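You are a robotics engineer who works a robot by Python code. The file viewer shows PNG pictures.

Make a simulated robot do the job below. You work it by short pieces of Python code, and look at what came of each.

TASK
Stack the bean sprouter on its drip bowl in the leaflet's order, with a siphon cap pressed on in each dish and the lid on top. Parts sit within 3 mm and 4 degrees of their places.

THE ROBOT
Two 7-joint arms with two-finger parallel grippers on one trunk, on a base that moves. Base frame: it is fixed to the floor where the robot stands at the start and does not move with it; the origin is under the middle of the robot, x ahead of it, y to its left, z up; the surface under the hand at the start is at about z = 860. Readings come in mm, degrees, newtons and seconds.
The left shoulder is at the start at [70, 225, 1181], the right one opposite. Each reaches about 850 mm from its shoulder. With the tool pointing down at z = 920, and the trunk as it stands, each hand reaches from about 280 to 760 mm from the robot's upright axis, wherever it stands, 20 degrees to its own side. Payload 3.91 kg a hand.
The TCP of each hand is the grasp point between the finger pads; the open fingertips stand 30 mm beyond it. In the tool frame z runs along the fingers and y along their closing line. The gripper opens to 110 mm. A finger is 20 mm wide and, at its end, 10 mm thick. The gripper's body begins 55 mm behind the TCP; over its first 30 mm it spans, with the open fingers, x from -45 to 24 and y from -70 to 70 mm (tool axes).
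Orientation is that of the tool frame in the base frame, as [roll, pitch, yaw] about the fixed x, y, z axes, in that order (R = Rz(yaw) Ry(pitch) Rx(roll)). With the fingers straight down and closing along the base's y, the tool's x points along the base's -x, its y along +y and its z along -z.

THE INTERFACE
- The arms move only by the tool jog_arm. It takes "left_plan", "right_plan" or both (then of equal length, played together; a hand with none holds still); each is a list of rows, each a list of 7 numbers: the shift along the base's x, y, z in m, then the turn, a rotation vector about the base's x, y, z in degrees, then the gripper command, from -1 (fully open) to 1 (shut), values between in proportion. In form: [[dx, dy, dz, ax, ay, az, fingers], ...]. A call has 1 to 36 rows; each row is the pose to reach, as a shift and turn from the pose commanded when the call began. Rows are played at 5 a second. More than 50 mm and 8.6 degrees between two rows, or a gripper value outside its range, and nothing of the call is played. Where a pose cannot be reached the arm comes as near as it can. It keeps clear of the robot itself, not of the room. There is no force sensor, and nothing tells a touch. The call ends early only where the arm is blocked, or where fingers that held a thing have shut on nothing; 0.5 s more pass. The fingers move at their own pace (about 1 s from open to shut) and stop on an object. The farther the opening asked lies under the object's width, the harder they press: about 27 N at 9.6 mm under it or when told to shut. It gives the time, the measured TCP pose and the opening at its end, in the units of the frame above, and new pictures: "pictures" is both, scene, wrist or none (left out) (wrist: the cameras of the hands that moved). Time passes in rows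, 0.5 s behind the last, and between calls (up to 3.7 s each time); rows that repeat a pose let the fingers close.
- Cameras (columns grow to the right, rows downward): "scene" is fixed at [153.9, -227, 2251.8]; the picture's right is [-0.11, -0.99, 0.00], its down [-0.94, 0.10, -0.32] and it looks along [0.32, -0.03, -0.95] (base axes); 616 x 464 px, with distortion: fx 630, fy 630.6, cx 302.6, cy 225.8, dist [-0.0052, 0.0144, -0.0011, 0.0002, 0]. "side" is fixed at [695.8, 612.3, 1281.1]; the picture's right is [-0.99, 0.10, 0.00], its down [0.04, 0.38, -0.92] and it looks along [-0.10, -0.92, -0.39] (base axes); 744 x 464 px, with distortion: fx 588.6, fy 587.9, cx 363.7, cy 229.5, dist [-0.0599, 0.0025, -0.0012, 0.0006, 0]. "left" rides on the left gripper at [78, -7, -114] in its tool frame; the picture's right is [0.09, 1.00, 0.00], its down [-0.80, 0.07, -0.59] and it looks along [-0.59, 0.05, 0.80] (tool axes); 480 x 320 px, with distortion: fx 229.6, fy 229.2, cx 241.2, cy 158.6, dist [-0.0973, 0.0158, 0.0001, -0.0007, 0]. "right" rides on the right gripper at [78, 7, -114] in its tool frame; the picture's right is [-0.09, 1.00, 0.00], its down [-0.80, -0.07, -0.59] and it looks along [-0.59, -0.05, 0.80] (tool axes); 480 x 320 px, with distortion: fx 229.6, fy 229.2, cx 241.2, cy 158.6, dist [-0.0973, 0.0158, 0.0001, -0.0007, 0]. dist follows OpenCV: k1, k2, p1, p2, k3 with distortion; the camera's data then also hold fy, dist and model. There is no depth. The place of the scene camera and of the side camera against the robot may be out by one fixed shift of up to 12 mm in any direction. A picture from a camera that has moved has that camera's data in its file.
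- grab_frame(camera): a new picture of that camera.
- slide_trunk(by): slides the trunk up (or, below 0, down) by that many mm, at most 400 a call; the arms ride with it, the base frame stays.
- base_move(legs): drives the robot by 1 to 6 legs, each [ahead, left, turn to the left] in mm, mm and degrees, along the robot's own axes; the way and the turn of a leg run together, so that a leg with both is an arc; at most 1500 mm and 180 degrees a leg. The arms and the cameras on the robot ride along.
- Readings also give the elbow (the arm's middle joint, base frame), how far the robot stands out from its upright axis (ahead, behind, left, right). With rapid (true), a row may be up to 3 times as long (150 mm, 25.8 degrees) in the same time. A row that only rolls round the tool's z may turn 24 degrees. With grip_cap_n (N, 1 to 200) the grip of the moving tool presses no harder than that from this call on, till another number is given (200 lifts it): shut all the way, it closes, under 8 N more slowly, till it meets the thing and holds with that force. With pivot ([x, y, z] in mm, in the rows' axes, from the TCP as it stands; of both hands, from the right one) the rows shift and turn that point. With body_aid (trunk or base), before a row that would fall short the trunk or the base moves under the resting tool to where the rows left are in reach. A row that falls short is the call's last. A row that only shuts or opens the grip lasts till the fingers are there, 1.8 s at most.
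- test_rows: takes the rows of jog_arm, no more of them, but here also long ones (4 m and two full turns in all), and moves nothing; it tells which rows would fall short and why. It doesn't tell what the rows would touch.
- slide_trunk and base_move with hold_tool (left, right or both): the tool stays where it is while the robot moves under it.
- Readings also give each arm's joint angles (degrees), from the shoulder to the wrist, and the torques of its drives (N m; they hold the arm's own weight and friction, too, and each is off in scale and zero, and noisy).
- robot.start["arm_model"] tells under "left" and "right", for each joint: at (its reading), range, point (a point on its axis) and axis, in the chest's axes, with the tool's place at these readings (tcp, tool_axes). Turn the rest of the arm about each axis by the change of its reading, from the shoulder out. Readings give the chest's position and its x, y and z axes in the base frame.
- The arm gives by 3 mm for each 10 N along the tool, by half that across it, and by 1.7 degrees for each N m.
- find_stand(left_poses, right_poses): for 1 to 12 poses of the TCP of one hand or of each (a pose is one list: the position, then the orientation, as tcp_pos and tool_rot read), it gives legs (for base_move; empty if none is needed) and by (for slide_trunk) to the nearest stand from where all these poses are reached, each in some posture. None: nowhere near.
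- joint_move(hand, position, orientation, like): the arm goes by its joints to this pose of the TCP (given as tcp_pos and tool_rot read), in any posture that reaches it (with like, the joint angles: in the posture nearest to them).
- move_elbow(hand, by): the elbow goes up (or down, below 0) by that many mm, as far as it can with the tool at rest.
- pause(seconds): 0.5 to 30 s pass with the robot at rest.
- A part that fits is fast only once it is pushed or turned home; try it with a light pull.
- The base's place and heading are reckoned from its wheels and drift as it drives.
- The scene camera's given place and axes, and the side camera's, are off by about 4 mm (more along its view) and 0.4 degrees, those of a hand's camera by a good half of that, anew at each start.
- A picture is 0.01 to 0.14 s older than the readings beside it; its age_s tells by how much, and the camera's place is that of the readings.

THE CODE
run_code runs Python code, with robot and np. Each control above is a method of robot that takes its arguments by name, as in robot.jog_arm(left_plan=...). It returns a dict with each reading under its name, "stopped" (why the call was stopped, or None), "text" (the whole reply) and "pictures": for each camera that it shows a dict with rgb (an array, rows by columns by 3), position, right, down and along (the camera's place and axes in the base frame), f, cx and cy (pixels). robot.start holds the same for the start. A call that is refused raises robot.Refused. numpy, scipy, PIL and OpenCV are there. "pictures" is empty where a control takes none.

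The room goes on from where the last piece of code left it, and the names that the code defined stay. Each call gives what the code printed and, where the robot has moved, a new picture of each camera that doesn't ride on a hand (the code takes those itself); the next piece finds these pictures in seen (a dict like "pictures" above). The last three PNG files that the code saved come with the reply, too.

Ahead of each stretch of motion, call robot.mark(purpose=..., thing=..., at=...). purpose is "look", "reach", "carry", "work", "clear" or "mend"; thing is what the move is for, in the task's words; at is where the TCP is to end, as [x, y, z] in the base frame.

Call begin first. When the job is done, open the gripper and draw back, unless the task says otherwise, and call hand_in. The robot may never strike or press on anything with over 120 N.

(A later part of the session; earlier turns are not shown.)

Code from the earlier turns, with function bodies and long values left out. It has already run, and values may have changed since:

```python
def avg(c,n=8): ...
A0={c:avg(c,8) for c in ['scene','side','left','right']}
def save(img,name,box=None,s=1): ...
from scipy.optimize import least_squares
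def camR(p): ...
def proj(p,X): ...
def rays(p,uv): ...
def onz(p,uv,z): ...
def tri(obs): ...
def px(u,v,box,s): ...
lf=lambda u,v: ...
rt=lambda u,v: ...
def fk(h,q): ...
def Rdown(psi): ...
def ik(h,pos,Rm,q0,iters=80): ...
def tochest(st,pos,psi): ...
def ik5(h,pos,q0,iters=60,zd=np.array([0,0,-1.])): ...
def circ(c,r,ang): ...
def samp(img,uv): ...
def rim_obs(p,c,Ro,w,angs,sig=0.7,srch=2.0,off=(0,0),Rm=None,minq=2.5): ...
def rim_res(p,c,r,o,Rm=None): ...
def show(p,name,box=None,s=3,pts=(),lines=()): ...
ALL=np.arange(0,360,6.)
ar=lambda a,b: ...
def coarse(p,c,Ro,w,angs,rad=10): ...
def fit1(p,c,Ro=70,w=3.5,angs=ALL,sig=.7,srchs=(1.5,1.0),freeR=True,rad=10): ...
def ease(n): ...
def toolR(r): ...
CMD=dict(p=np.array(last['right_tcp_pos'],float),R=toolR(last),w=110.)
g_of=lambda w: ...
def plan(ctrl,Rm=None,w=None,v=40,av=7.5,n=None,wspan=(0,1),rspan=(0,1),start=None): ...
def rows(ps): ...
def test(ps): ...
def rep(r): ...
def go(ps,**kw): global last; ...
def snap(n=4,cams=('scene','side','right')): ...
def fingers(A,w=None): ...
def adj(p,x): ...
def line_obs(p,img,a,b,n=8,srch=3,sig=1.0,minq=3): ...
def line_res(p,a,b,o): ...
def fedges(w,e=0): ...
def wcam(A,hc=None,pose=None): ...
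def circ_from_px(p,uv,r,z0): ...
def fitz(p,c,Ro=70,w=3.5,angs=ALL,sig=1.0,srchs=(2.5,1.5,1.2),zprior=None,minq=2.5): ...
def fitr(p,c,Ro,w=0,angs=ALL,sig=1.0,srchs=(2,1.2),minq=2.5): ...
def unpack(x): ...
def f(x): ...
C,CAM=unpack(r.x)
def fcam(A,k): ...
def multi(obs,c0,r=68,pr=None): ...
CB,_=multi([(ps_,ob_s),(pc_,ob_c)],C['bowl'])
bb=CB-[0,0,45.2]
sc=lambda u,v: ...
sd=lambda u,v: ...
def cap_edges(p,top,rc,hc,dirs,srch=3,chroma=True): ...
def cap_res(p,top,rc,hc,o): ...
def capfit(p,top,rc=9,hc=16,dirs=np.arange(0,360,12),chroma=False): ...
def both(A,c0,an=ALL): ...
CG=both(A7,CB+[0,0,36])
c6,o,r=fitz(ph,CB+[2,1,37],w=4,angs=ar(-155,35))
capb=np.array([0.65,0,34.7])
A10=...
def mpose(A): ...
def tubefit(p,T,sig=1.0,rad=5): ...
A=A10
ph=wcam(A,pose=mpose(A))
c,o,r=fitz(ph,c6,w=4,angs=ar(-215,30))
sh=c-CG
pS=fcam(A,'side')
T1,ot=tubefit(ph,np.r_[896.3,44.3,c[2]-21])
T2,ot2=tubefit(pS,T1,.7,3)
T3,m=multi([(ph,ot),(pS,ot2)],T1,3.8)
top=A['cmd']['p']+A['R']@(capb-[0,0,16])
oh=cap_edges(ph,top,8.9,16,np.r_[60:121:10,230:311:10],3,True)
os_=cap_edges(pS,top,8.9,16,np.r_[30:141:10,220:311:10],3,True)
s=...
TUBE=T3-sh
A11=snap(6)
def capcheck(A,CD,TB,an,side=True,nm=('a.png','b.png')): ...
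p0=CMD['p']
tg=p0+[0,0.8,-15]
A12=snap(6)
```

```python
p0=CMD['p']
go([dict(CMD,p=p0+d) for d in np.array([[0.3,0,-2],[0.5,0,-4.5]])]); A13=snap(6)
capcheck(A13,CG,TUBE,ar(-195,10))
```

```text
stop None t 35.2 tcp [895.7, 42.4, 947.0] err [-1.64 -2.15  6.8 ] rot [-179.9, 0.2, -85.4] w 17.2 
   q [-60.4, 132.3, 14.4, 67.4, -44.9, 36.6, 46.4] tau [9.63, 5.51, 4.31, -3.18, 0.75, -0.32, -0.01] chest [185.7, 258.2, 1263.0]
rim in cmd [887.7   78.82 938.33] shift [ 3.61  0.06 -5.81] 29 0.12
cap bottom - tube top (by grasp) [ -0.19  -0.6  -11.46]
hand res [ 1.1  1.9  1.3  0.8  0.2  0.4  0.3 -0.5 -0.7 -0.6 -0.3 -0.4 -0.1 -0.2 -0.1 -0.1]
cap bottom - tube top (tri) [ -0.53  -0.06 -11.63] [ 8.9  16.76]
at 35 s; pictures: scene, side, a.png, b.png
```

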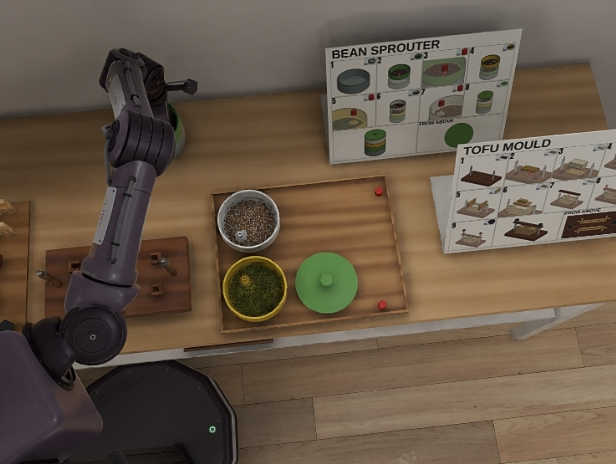

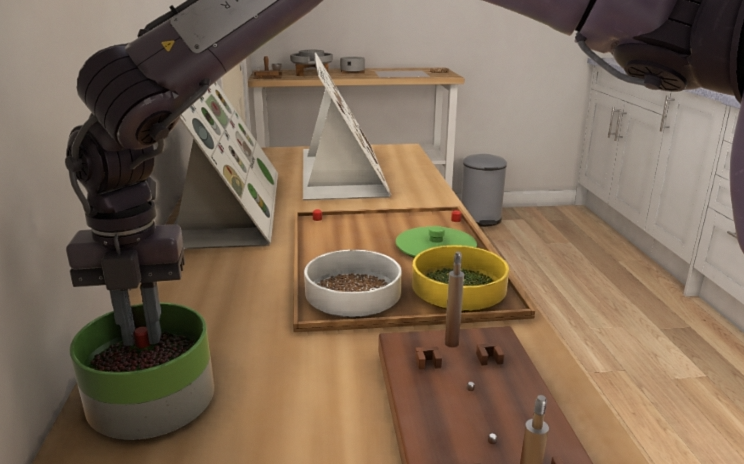

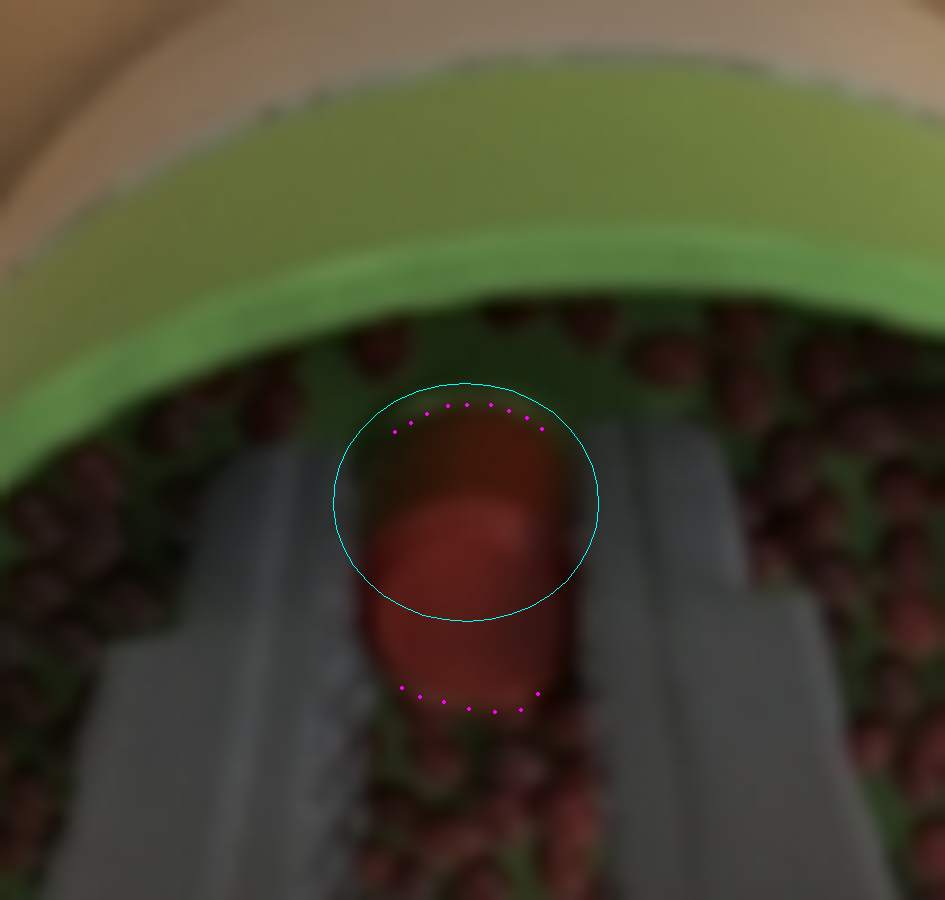

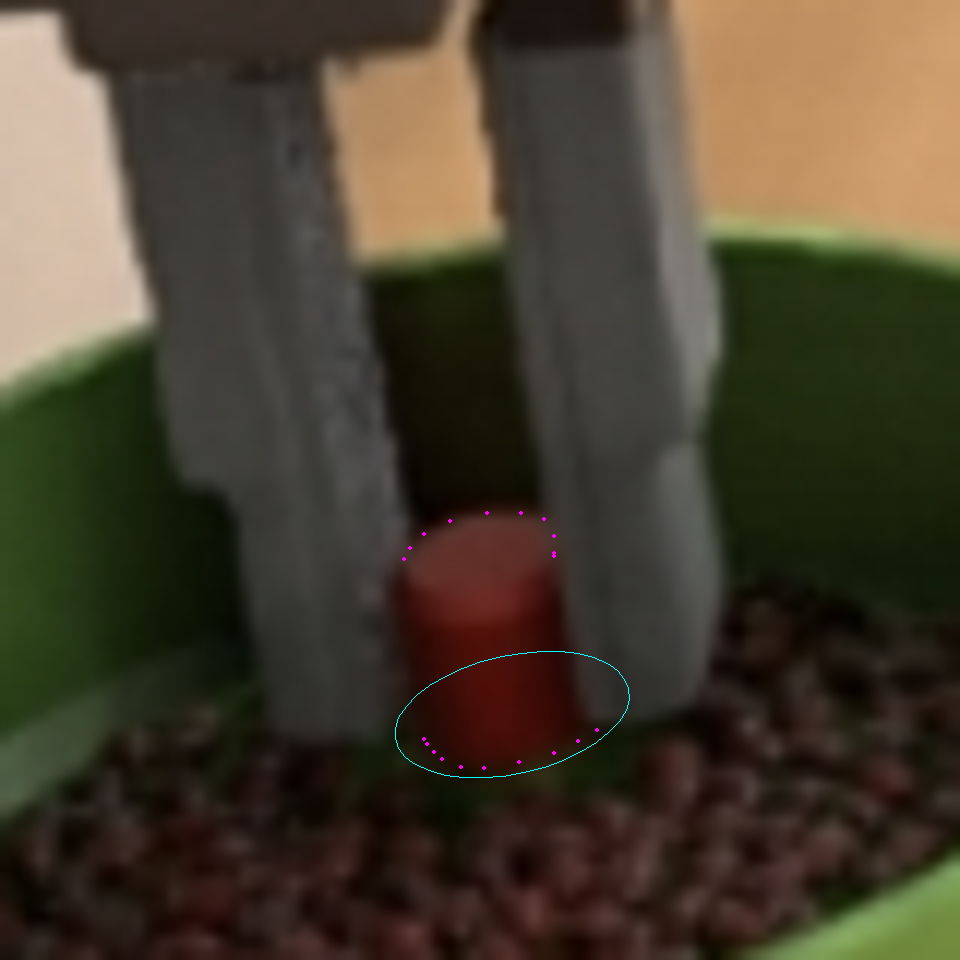

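```python
p0=CMD['p']
robot.mark(purpose='work',thing='try the siphon cap with a light pull',at=list(map(float,p0+[0,0,9.3])))
go([dict(CMD,p=p0+d) for d in np.array([[-.2,0,5],[-.3,0,9.3]])]); A14=snap(6)
capcheck(A14,CG,TUBE,ar(-195,10))
def rimlift(Aa,Ab,CD,an=ALL):
    R=[]
    for A in(Aa,Ab):
        p=fcam(A,'side'); o=rim_obs(p,CD,70,4,an,.7,3); R.append(dict(zip(o[:,0],rim_res(p,CD,68,o)/(rim_res(p,CD,68,o)-rim_res(p,CD+[0,0,1],68,o)))))
    print('rim lift mm',{int(a):round(float(R[1][a]-R[0][a]),1) for a in R[0] if a in R[1]})
rimlift(A11,A14,CG,np.r_[60:160:15,-130:-20:15.])
rimlift(A11,A13,CG,np.r_[60:160:15,-130:-20:15.])
show(A14['side'],'c.png',(50,270,240,450),5)
```

```text
stop None t 36.1 tcp [896.7, 42.9, 951.3] err [-0.34 -1.65  1.8 ] rot [-179.8, 0.1, -85.3] w 17.2 
   q [-59.0, 132.1, 14.1, 68.6, -45.5, 36.1, 46.4] tau [15.04, 7.33, 5.33, -5.13, 0.03, -0.07, 0.0] chest [187.4, 257.5, 1262.2]
rim in cmd [887.36  79.09 947.54] shift [3.28 0.33 3.4 ] 29 0.09
cap bottom - tube top (by grasp) [ -0.13  -0.9  -11.37]
hand res [ 0.9  1.7  1.2  0.8  0.2  0.8  0.4 -0.3 -0.4 -0.5 -0.3 -0.3 -0.2 -0.1 -0.   0.2]
cap bottom - tube top (tri) [-0.31 -1.36 -9.69] [ 8.94 16.23]
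rim lift mm {60: -2.1, 75: 2.2, 90: 2.2, 105: -0.6, 120: -0.7, 135: 2.1, 150: -1.4, -130: 2.7, -115: 2.7, -100: 3.0, -70: 3.4, -40: 3.0, -25: 3.3}
rim lift mm {60: -0.3, 75: -0.1, 90: 2.7, 105: -2.9, 120: -0.2, 135: 3.0, 150: -0.1, -130: -0.2, -115: -0.1, -100: 0.0, -70: -0.1, -40: -0.3, -25: -0.1}
at 36 s; pictures: scene, side, a.png, b.png, c.png
```

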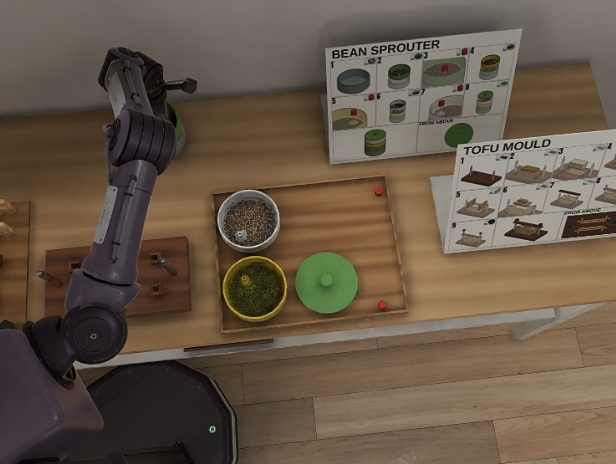

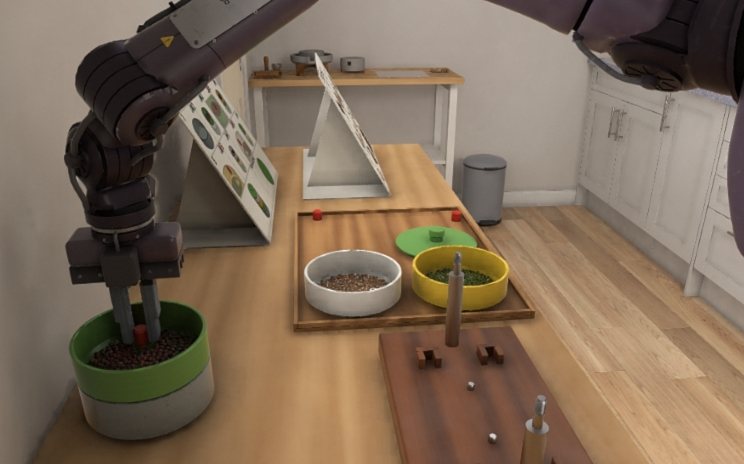

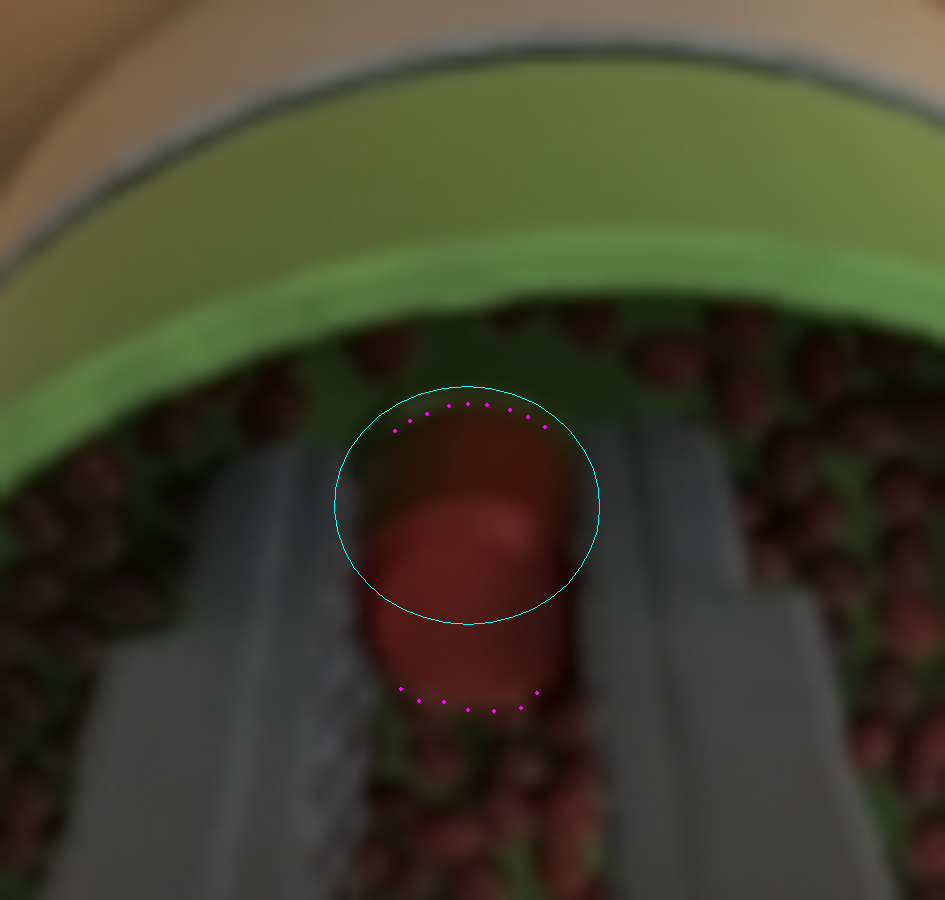

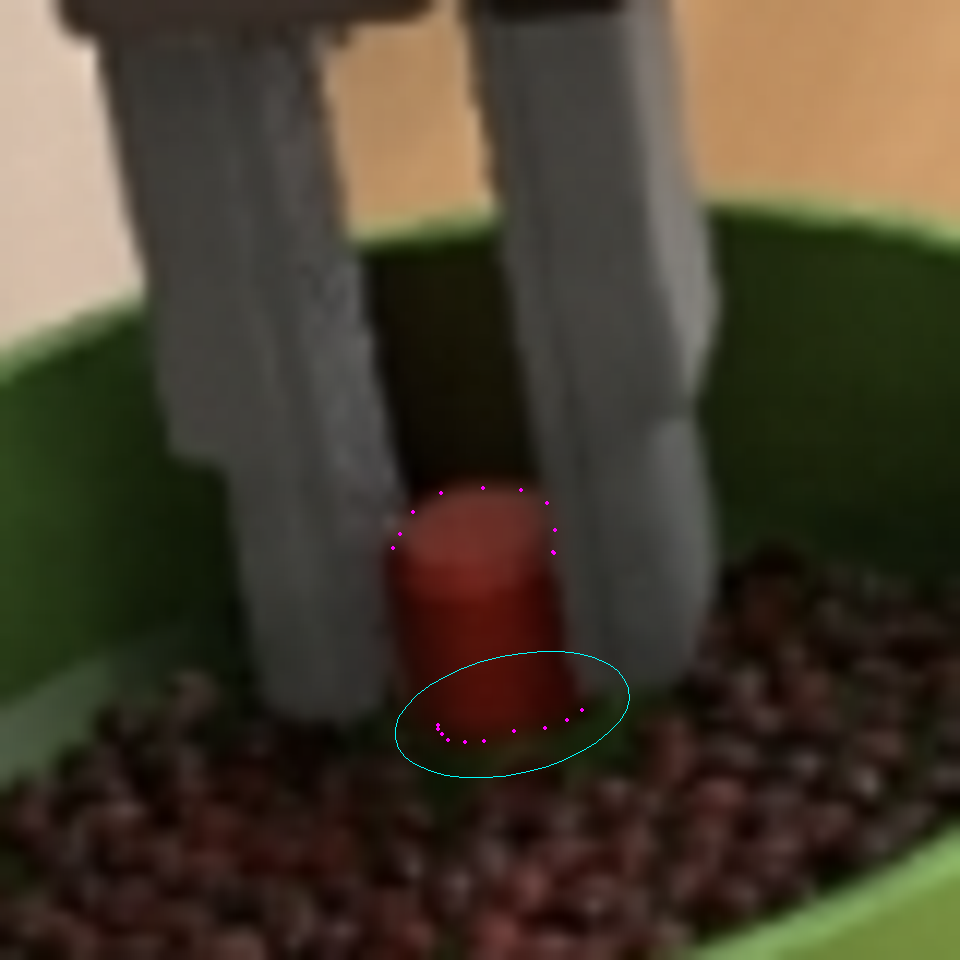

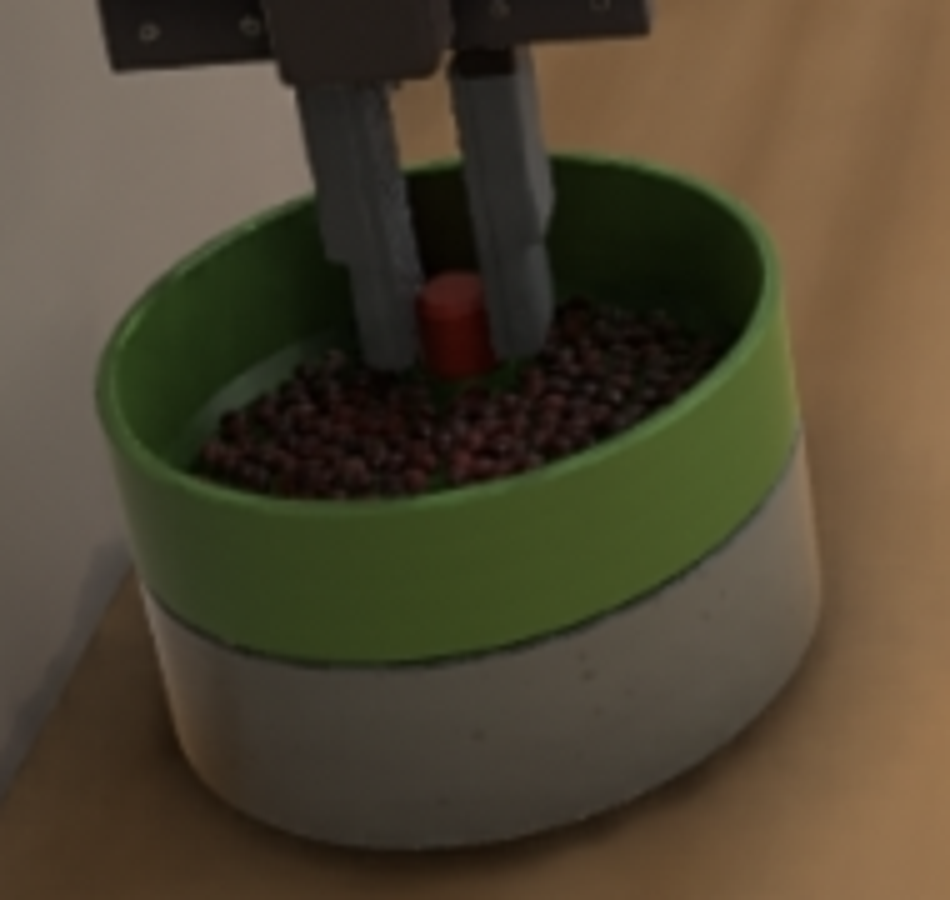

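```python
TANG={}
for n,uv in dict(white=(211,384),yellow=(235,652),green=(754,210)).items():
    d=onz(*sc(*uv),C[n][2]-21.3)[0]-C[n]; TANG[n]=np.degrees(np.arctan2(d[1],d[0])); print(n,d,TANG[n])
d=TUBE-CG; print('green now',np.degrees(np.arctan2(d[1],d[0])))
print('wall',onz(CAM['scene'],[(200,100),(100,109.5)],862))
p0=CMD['p']+[0,0.3,-3.2]
ps1=[dict(CMD,p=p0),dict(CMD,p=p0,w=27)]
tg=circ(C['yellow']+[0,0,50],67.6,-80)[0]
ps=plan([p0+[0,0,55],p0+[-15,-10,70],tg+[110,20,35],tg+[5,0,15],tg],10,24,v=48,start=ps1[-1],rspan=(.1,1),wspan=(.1,.3))
g=dict(ps[-1],p=tg-[0,0,44]); Rn=Rdown(17)
test(ps1+ps+[g,dict(g,p=g['p']+[0,0,55]),dict(g,p=g['p']+[100,20,75]),dict(g,p=np.array([850,-30,1025]),R=Rn),dict(g,p=np.array([906,14,1010]),R=Rn),dict(g,p=np.array([906,14,985]),R=Rn)])
```

```text
white [-28.    22.16 -21.3 ] 141.63783596174696
yellow [ 26.03  23.13 -21.3 ] 41.625301463748094
green [ 19.52 -31.46 -21.3 ] -58.18078814769824
green now -73.84687971958539
wall [[980.65 -31.79 862.  ]
 [975.81 216.5  862.  ]]
27 rows: every row is in reach
at 36 s; pictures: scene, side
```

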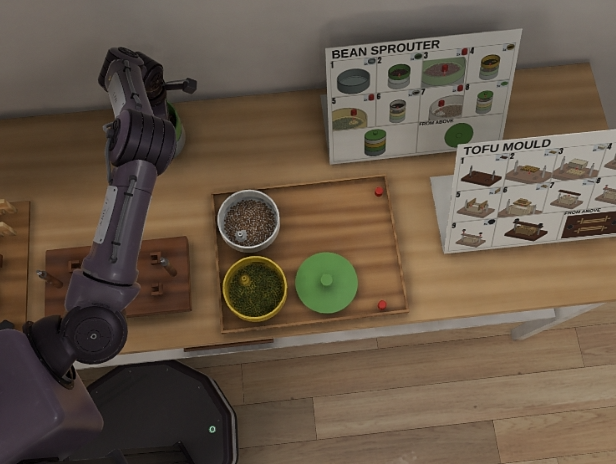

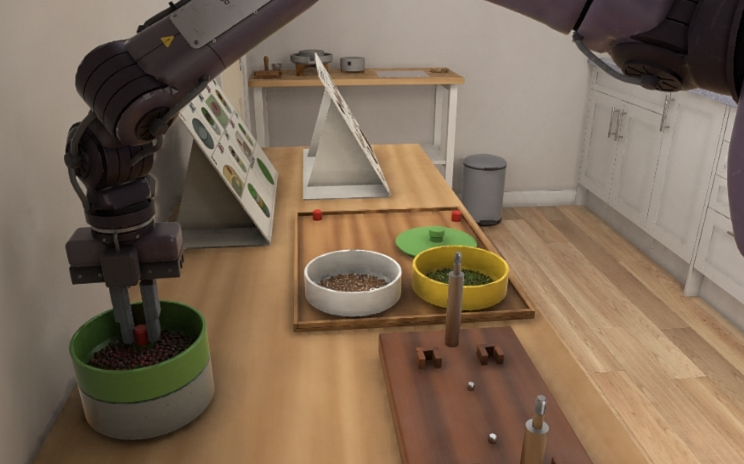

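```python
print(np.array([q['p'] for q in ps]).round(0).tolist())
robot.mark(purpose='clear',thing='siphon cap',at=list(map(float,p0))); go(ps1)
A15=snap()
robot.mark(purpose='reach',thing='yellow dish',at=list(map(float,tg-[0,0,44])))
go(ps); A16=snap(); CG=both(A16,CG)
p=wcam(A16,pose=mpose(A16)); cy,o,r=fitz(p,C['yellow']+[1,1,-1],w=4,angs=ar(20,260),srchs=(5,2,1.5)); print(cy,cy-C['yellow'],len(o),np.median(np.abs(r)))
show(p,'a.png',None,2.5,o[:,1:3]); show(A16['side'],'b.png',(50,270,240,450),5)
```

```text
[[897.0, 45.0, 951.0], [897.0, 45.0, 963.0], [896.0, 44.0, 983.0], [891.0, 41.0, 1007.0], [867.0, 22.0, 1012.0], [839.0, 0.0, 1011.0], [809.0, -23.0, 1009.0], [777.0, -49.0, 1007.0], [744.0, -75.0, 1004.0], [710.0, -102.0, 1001.0], [676.0, -127.0, 998.0], [643.0, -150.0, 994.0], [610.0, -171.0, 990.0], [579.0, -187.0, 986.0], [550.0, -196.0, 981.0], [525.0, -201.0, 975.0], [507.0, -204.0, 968.0], [498.0, -205.0, 961.0], [496.0, -205.0, 957.0]]
stop None t 37.1 tcp [895.6, 43.2, 946.8] err [-1.44 -1.65  0.5 ] rot [180.0, 0.2, -85.3] w 26.6 
   q [-59.7, 132.2, 14.2, 68.1, -45.1, 36.3, 46.4] tau [14.5, 6.21, 4.84, -5.39, -0.09, -0.08, -0.01] chest [187.3, 257.7, 1262.3]
stop None t 41.2 tcp [493.7, -207.8, 958.1] err [-1.92 -2.41  1.26] rot [-179.9, 0.1, -169.8] w 23.6 
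   q [38.5, 145.2, -99.3, 122.6, -33.9, 14.5, 90.6] tau [-3.96, 9.89, 5.11, -2.56, -0.11, -0.12, 0.0] chest [184.8, 257.0, 1263.9]
rim-bowl [-0.35  0.99 36.45] 60 60 0.09 tilt [-0.11  0.11]
[ 485.2  -138.89  904.55] [ 1.32 -0.07 -2.28] 40 0.10992050713748247
at 41 s; pictures: scene, side, a.png, b.png
```

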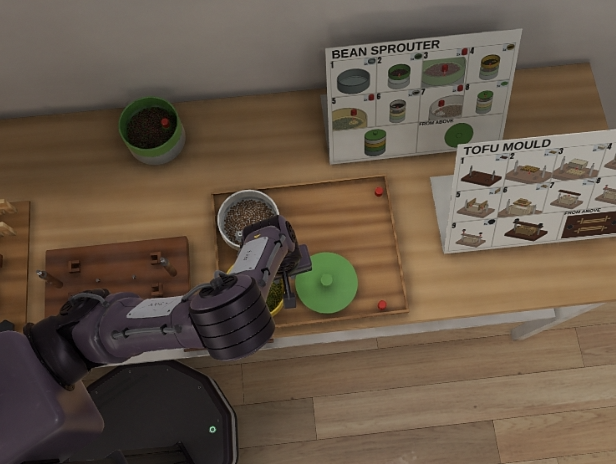

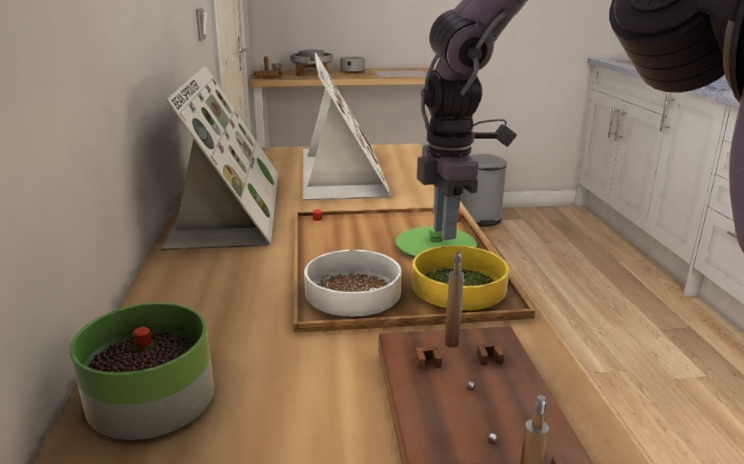

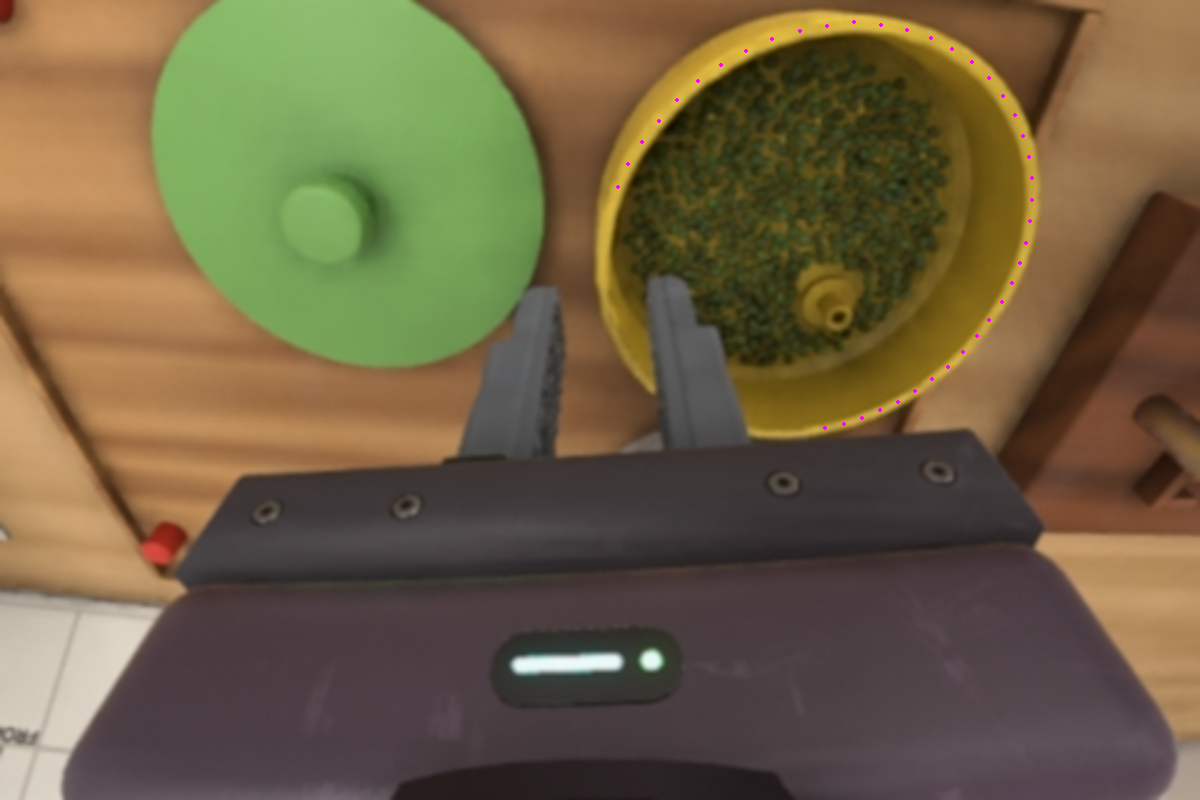

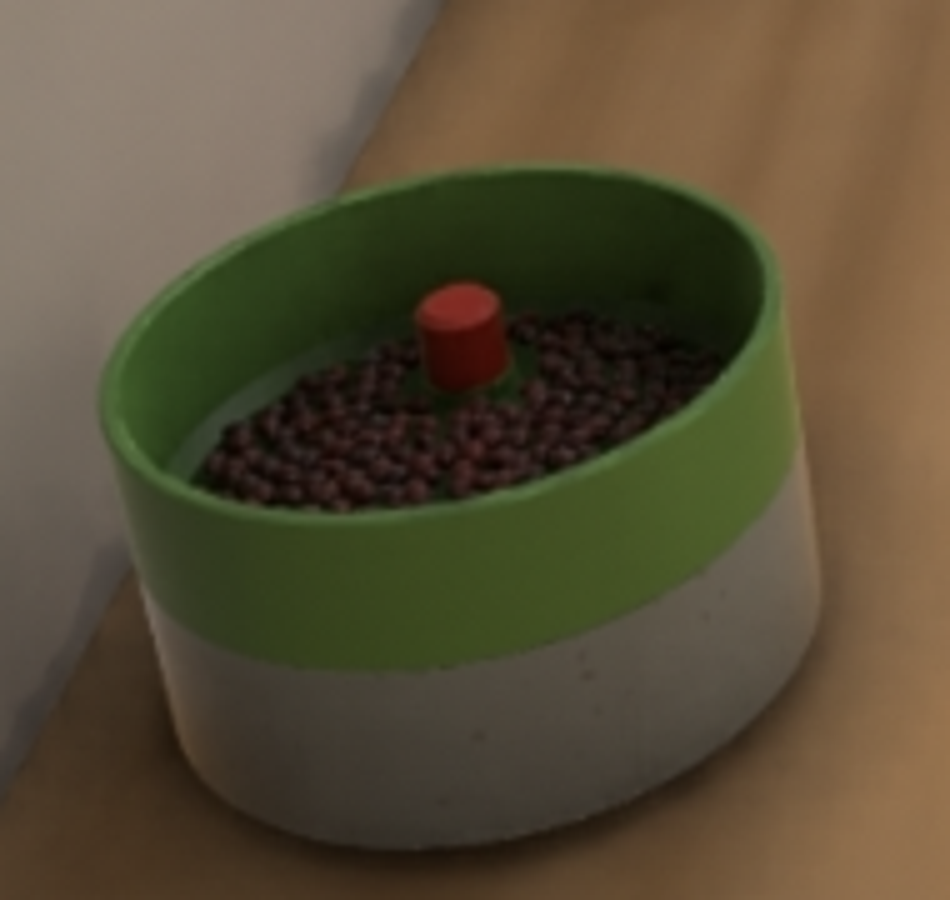

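```python
tg=circ(cy+[0,0,7],67.6,-80)[0]
ps=plan([tg+[0,0,30],tg],v=25); ps+=[dict(ps[-1],w=0)]
go(ps); A17=snap(); p=wcam(A17)
c,o,r=fitz(p,cy,w=4,angs=ar(70,250),srchs=(4,2,1.5)); print(c,c-cy,len(o),np.median(np.abs(r)))
held=CMD['R'].T@(c-CMD['p']); print(held)
Ty,ot=tubefit(p,circ(c-[0,0,21.2],36,41.6)[0]); d=Ty-c; print(d,np.hypot(*d[:2]),np.degrees(np.arctan2(d[1],d[0])))
show(p,'a.png',None,2.5,np.r_[o[:,1:3],ot[:,1:3]])
Rn=Rdown(14.5); tg=CG+[2.6,0,36.5+15]-Rn@held; p0=CMD['p']
ps=plan([p0+[0,0,50],p0+[12,-3,66],tg+[-110,-90,30],tg+[0,0,22],tg],Rn,v=42)
print(np.array([q['p']-p0 for q in ps]).round(0).tolist()); test(ps)
```

```text
stop None t 43.1 tcp [496.0, -206.7, 915.3] err [-0.94 -1.24  3.75] rot [-179.9, 0.0, -169.8] w 2.5 
   q [41.0, 137.5, -105.2, 119.0, -30.3, 9.5, 90.7] tau [-3.3, 10.83, 4.54, -1.75, -0.07, -0.12, -0.05] chest [184.9, 257.0, 1263.8]
[ 485.89 -136.48  901.8 ] [ 0.69  2.41 -2.75] 21 0.33684083460067826
[-1.09 69.85  9.75]
[ 24.2   23.19 -21.2 ] 33.519836374802935 43.78018453486688
[[0.0, -0.0, 4.0], [0.0, -0.0, 15.0], [1.0, -0.0, 32.0], [4.0, -1.0, 55.0], [28.0, 6.0, 66.0], [56.0, 18.0, 74.0], [87.0, 32.0, 81.0], [121.0, 47.0, 88.0], [156.0, 63.0, 95.0], [191.0, 79.0, 102.0], [227.0, 97.0, 108.0], [261.0, 115.0, 114.0], [294.0, 133.0, 118.0], [323.0, 151.0, 120.0], [349.0, 170.0, 120.0], [370.0, 188.0, 117.0], [388.0, 202.0, 113.0], [400.0, 212.0, 106.0], [406.0, 216.0, 98.0], [406.0, 217.0, 94.0]]
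20 rows: every row is in reach
at 43 s; pictures: scene, side, a.png
```

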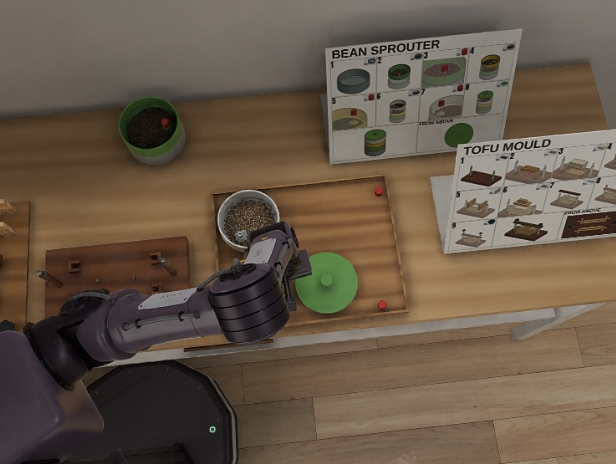

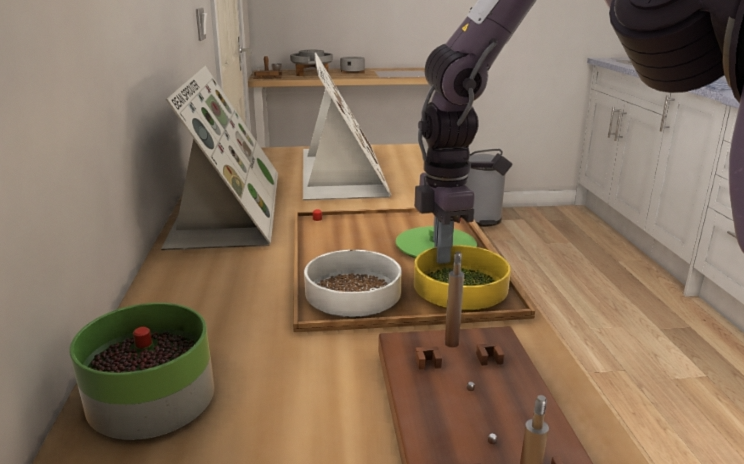

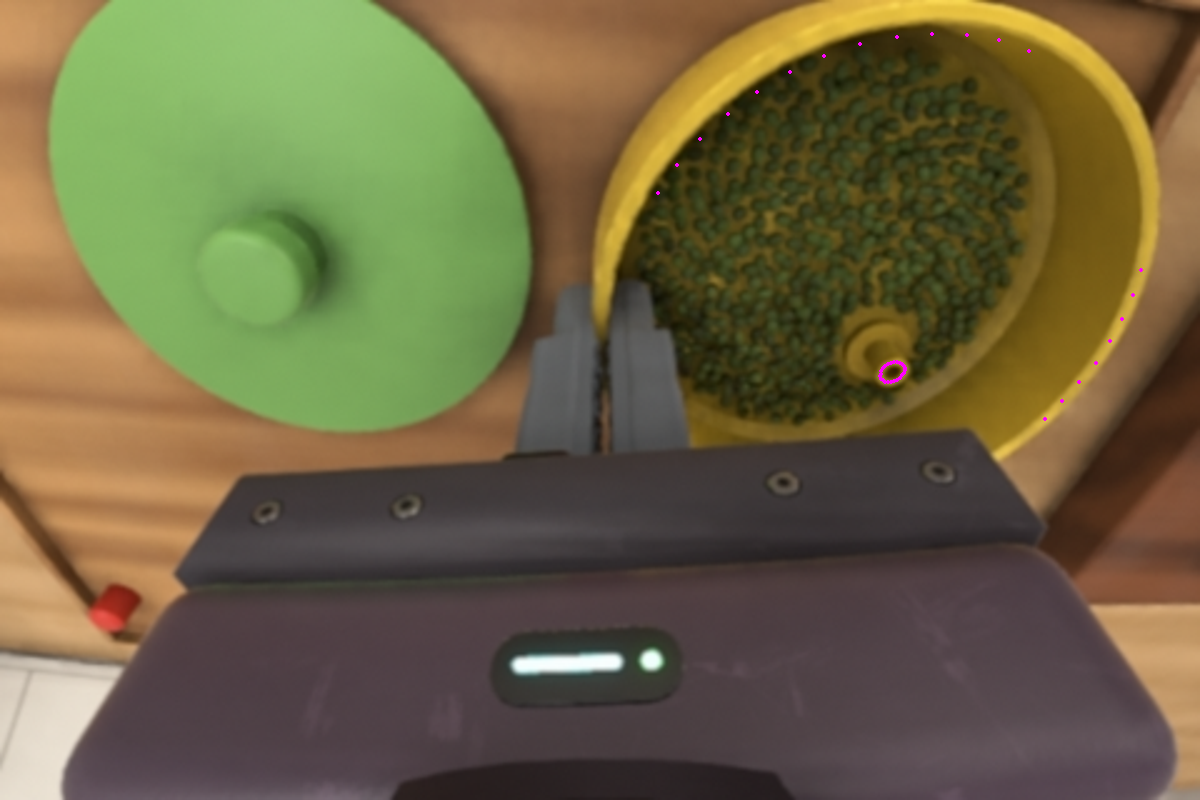

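```python
c=circ_from_px(p,[px(u,v,(0,0),2.5) for u,v in[(1148,200),(1045,419),(1122,319),(930,12),(1080,58),(750,72),(650,175)]],68,905); print(c)
c,o,r=fitz(p,c,w=4,angs=ar(60,250),srchs=(3,2,1.5)); print(c,c-cy,len(o),np.median(np.abs(r)))
held=CMD['R'].T@(c-CMD['p']); print(held)
Ty,ot=tubefit(p,circ(c-[0,0,21.2],36,44)[0]); d=Ty-c; ay=np.degrees(np.arctan2(d[1],d[0])); print(d,np.hypot(*d[:2]),ay)
show(p,'a.png',None,2.5,np.r_[o[:,1:3],ot[:,1:3]])
```

```text
[ 482.66 -139.56  904.44]
[ 482.1  -139.52  904.42] [-3.1  -0.64 -0.13] 30 0.0686944168502942
[ 3.17 67.51  7.13]
[ 26.4   24.48 -21.2 ] 36.003165806349976 42.843026640831276
at 43 s; pictures: a.png
```

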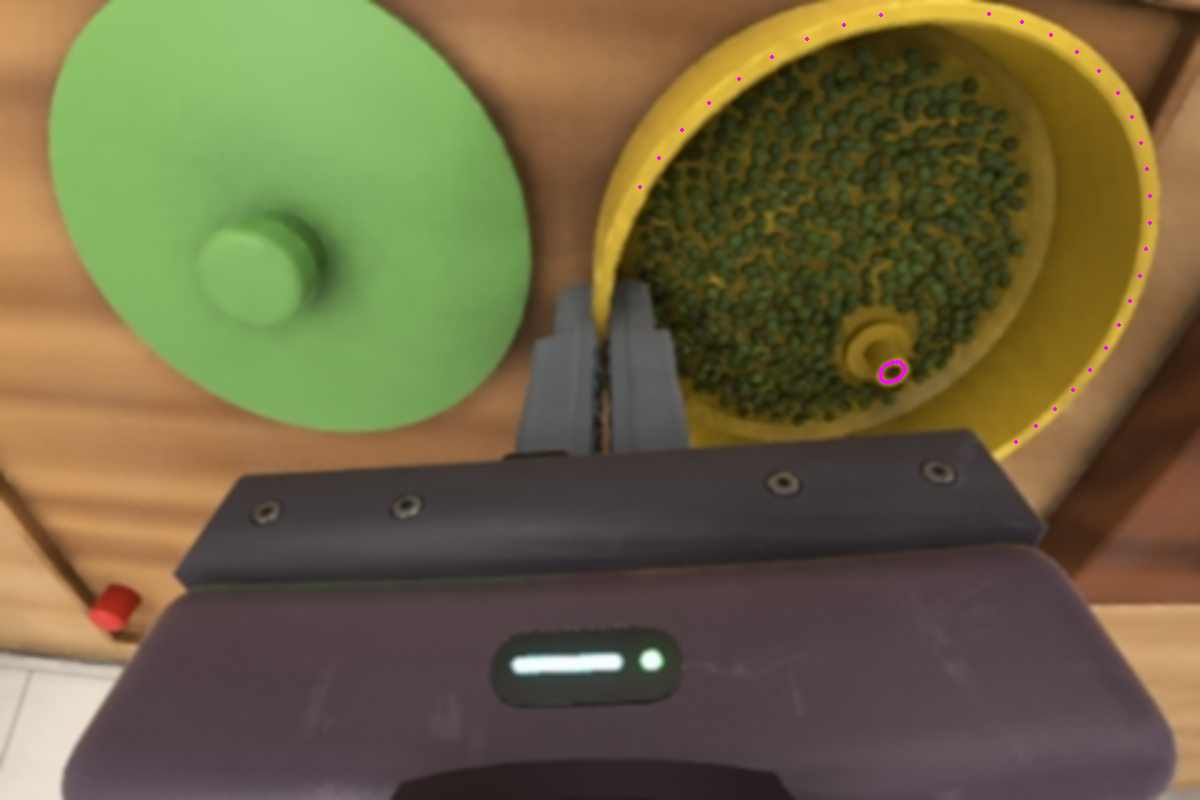

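```python
Rn=Rdown(10+45.8-ay); tg=CG+[2.6,-0.3,36.5+15]-Rn@held; p0=CMD['p']
ps=plan([p0+[0,0,50],p0+[12,-3,66],tg+[-130,-100,32],tg+[0,0,22],tg],Rn,v=42)
if test(ps):
    robot.mark(purpose='carry',thing='yellow dish onto the green dish',at=list(map(float,tg-[0,0,15])))
    go(ps); A18=snap()
    c0=CMD['p']+CMD['R']@held
    p=fcam(A18,'side'); c,Ro,o,r=fit1(p,c0,w=4,angs=ar(-50,255),freeR=False,rad=6)
    c,o,r=fitz(p,c,w=4,angs=ar(-50,255),sig=.7,srchs=(1.5,1)); print('dish side - green',c-CG,'- bowl',c-CB,len(o),np.median(np.abs(r)))
    cgs,_,_=fitz(fcam(A16,'side'),CG,w=4,angs=ar(-50,255),sig=.7,srchs=(1.5,1)); print('green side only',cgs-CG)
    show(p,'a.png',(40,230,240,450),4.5,o[:,1:3])
    ph=wcam(A18,pose=mpose(A18)); c4,o4,r=fitz(ph,c0,w=4,angs=ar(65,255)); print('dish in cmd',c4,c4-c0)
    show(ph,'b.png',None,2.5,o4[:,1:3]); show(A18['scene'],'c.png',(90,60,220,180),7)
```

```text
20 rows: every row is in reach
stop None t 47.6 tcp [905.3, 11.3, 1003.1] err [ 0.59 -2.55  0.45] rot [179.9, -0.1, -167.0] w 2.5 
   q [-54.6, 129.4, 16.9, 63.4, -57.9, 38.2, 116.2] tau [14.3, 8.11, 5.5, -5.74, -0.04, 0.01, -0.01] chest [188.6, 257.2, 1263.9]
dish side - green [-1.47  2.65 53.53] - bowl [-1.82  3.64 89.98] 50 0.1483613303263714
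green side only [-0.33  0.93  0.6 ]
dish in cmd [885.98  79.35 995.17] [-0.51  0.41 -0.34]
at 48 s; pictures: scene, side, a.png, b.png, c.png
```

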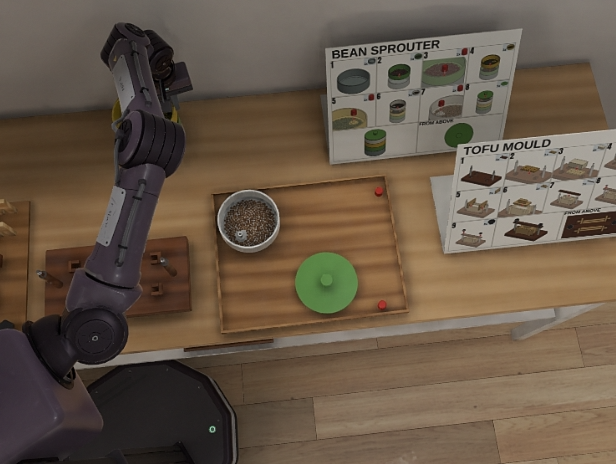

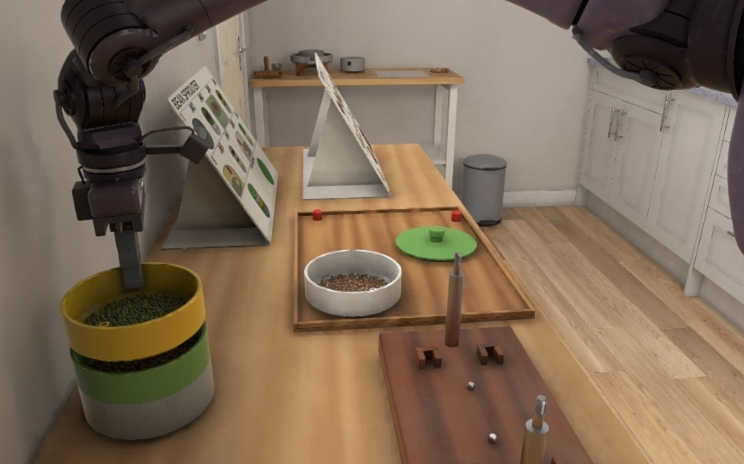

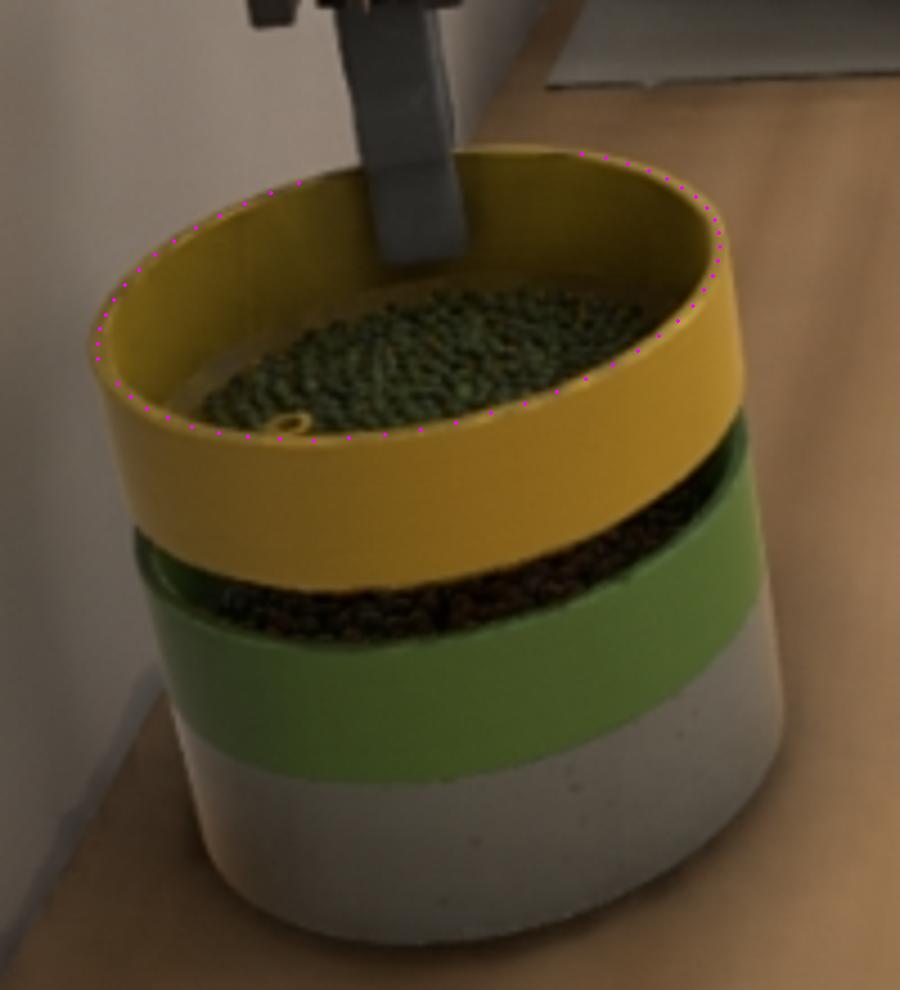

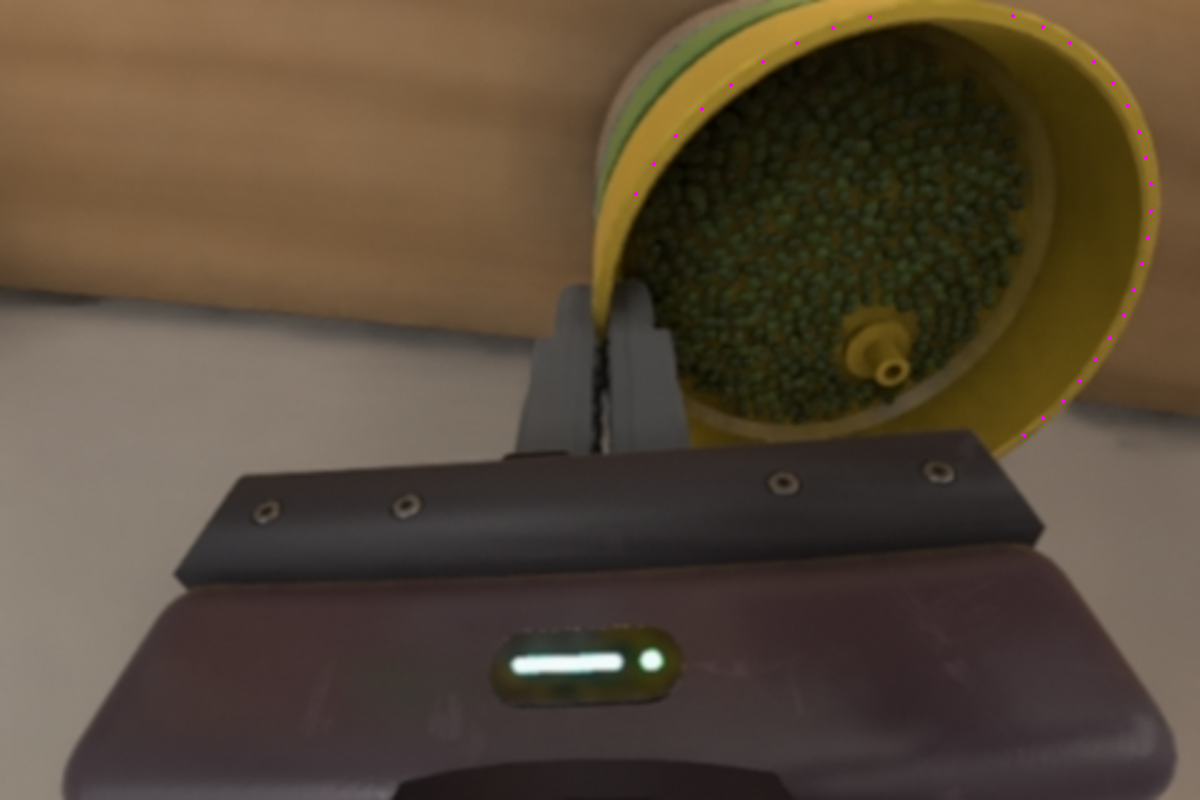

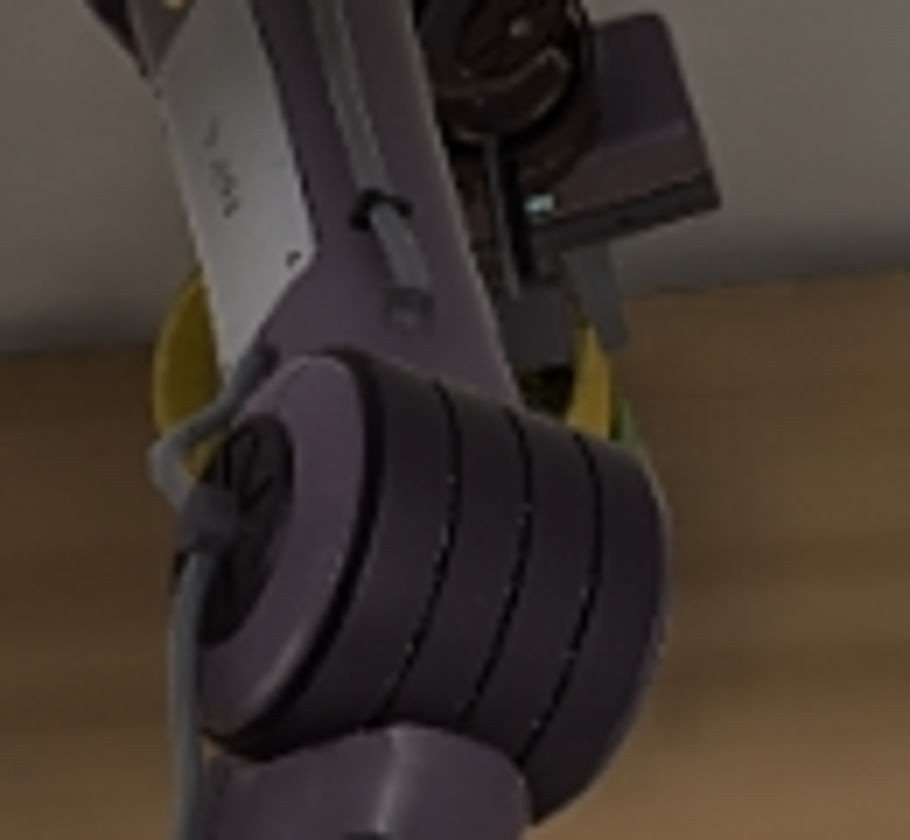

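```python
p2=fcam(A18,'scene'); o2=rim_obs(p2,c,70,4,np.r_[45:95:4,-125:-88:4.],.7,1.5,minq=1.5); c2,m=multi([(p,o)]+[(p2,o2)]*2,c); print('both - green',c2-CG,'- bowl',c2-CB,len(o2),m,rim_res(p2,c2,68,o2))
show(p2,'c.png',(100,85,190,140),10,o2[:,1:3])
for A in(A0,A16,A18):
    q=fcam(A,'side'); o3=rim_obs(q,bb,70,0,ar(45,170),.7,2); print(rim_res(q,bb,70,o3))
```

```text
both - green [-0.71  0.49 52.33] - bowl [-1.06  1.48 88.78] 19 0.2619416404580055 [ 0.04 -2.   -0.04  0.33  0.4   0.32  0.2   0.28  0.27  0.26  0.16  0.98  1.78 -0.17  1.57 -0.   -0.08  1.34  1.15]
[-0.31 -0.21 -0.01 -0.01 -0.11 -0.01 -0.01 -0.01  0.19 -0.11 -0.21 -0.01 -0.11 -0.01  0.09  0.09  0.19  0.19  0.39  0.29  0.19]
[-0.41 -0.31 -0.01 -0.01 -0.21 -0.21 -0.21 -0.31 -0.11 -0.21 -0.31 -0.21 -0.21 -0.11  0.09  0.09  0.19  0.09  0.19  0.19  0.09]
[-0.41 -0.31 -0.01 -0.01 -0.11 -0.21 -0.21 -0.31 -0.01 -0.21 -0.31 -0.21 -0.21 -0.01  0.09  0.09  0.19  0.19  0.19  0.19  0.09]
at 48 s; pictures: c.png
```

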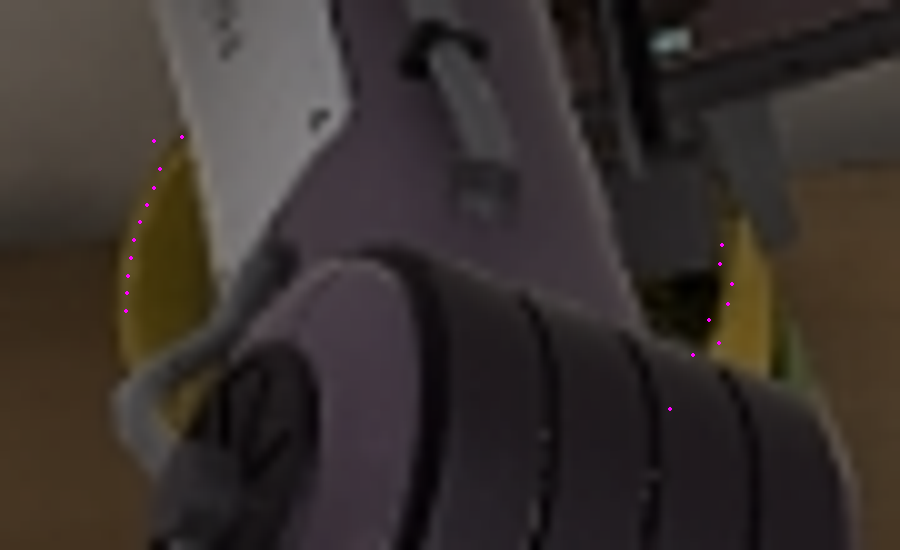

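```python
p0=CMD['p']; d=np.array([0.7,-0.6,0]); tg=p0+d+[0,0,-15.8]
go(plan([p0+d+[0,0,-3],tg],n=4)); A19=snap()
p=fcam(A19,'side'); c,o,r=fitz(p,CG+[0,0,36.5],w=4,angs=ar(-50,255),sig=.7,srchs=(2,1.5,1)); print('dish side',c-CG,len(o),np.median(np.abs(r)))
show(p,'a.png',(40,230,240,450),4.5); show(A19['right'],'b.png',(200,0,480,200),4)
```

```text
stop None t 49.5 tcp [901.9, 12.0, 986.9] err [-3.51 -1.25  0.05] rot [179.9, 0.0, -167.0] w 2.5 
   q [-56.6, 128.8, 17.7, 63.6, -56.2, 37.1, 117.2] tau [13.66, 7.91, 5.29, -5.84, -0.16, 0.02, -0.07] chest [188.8, 257.3, 1263.9]
dish side [  6.13 -14.75  27.84] 46 0.24175008014186372
at 49 s; pictures: scene, side, a.png, b.png
```

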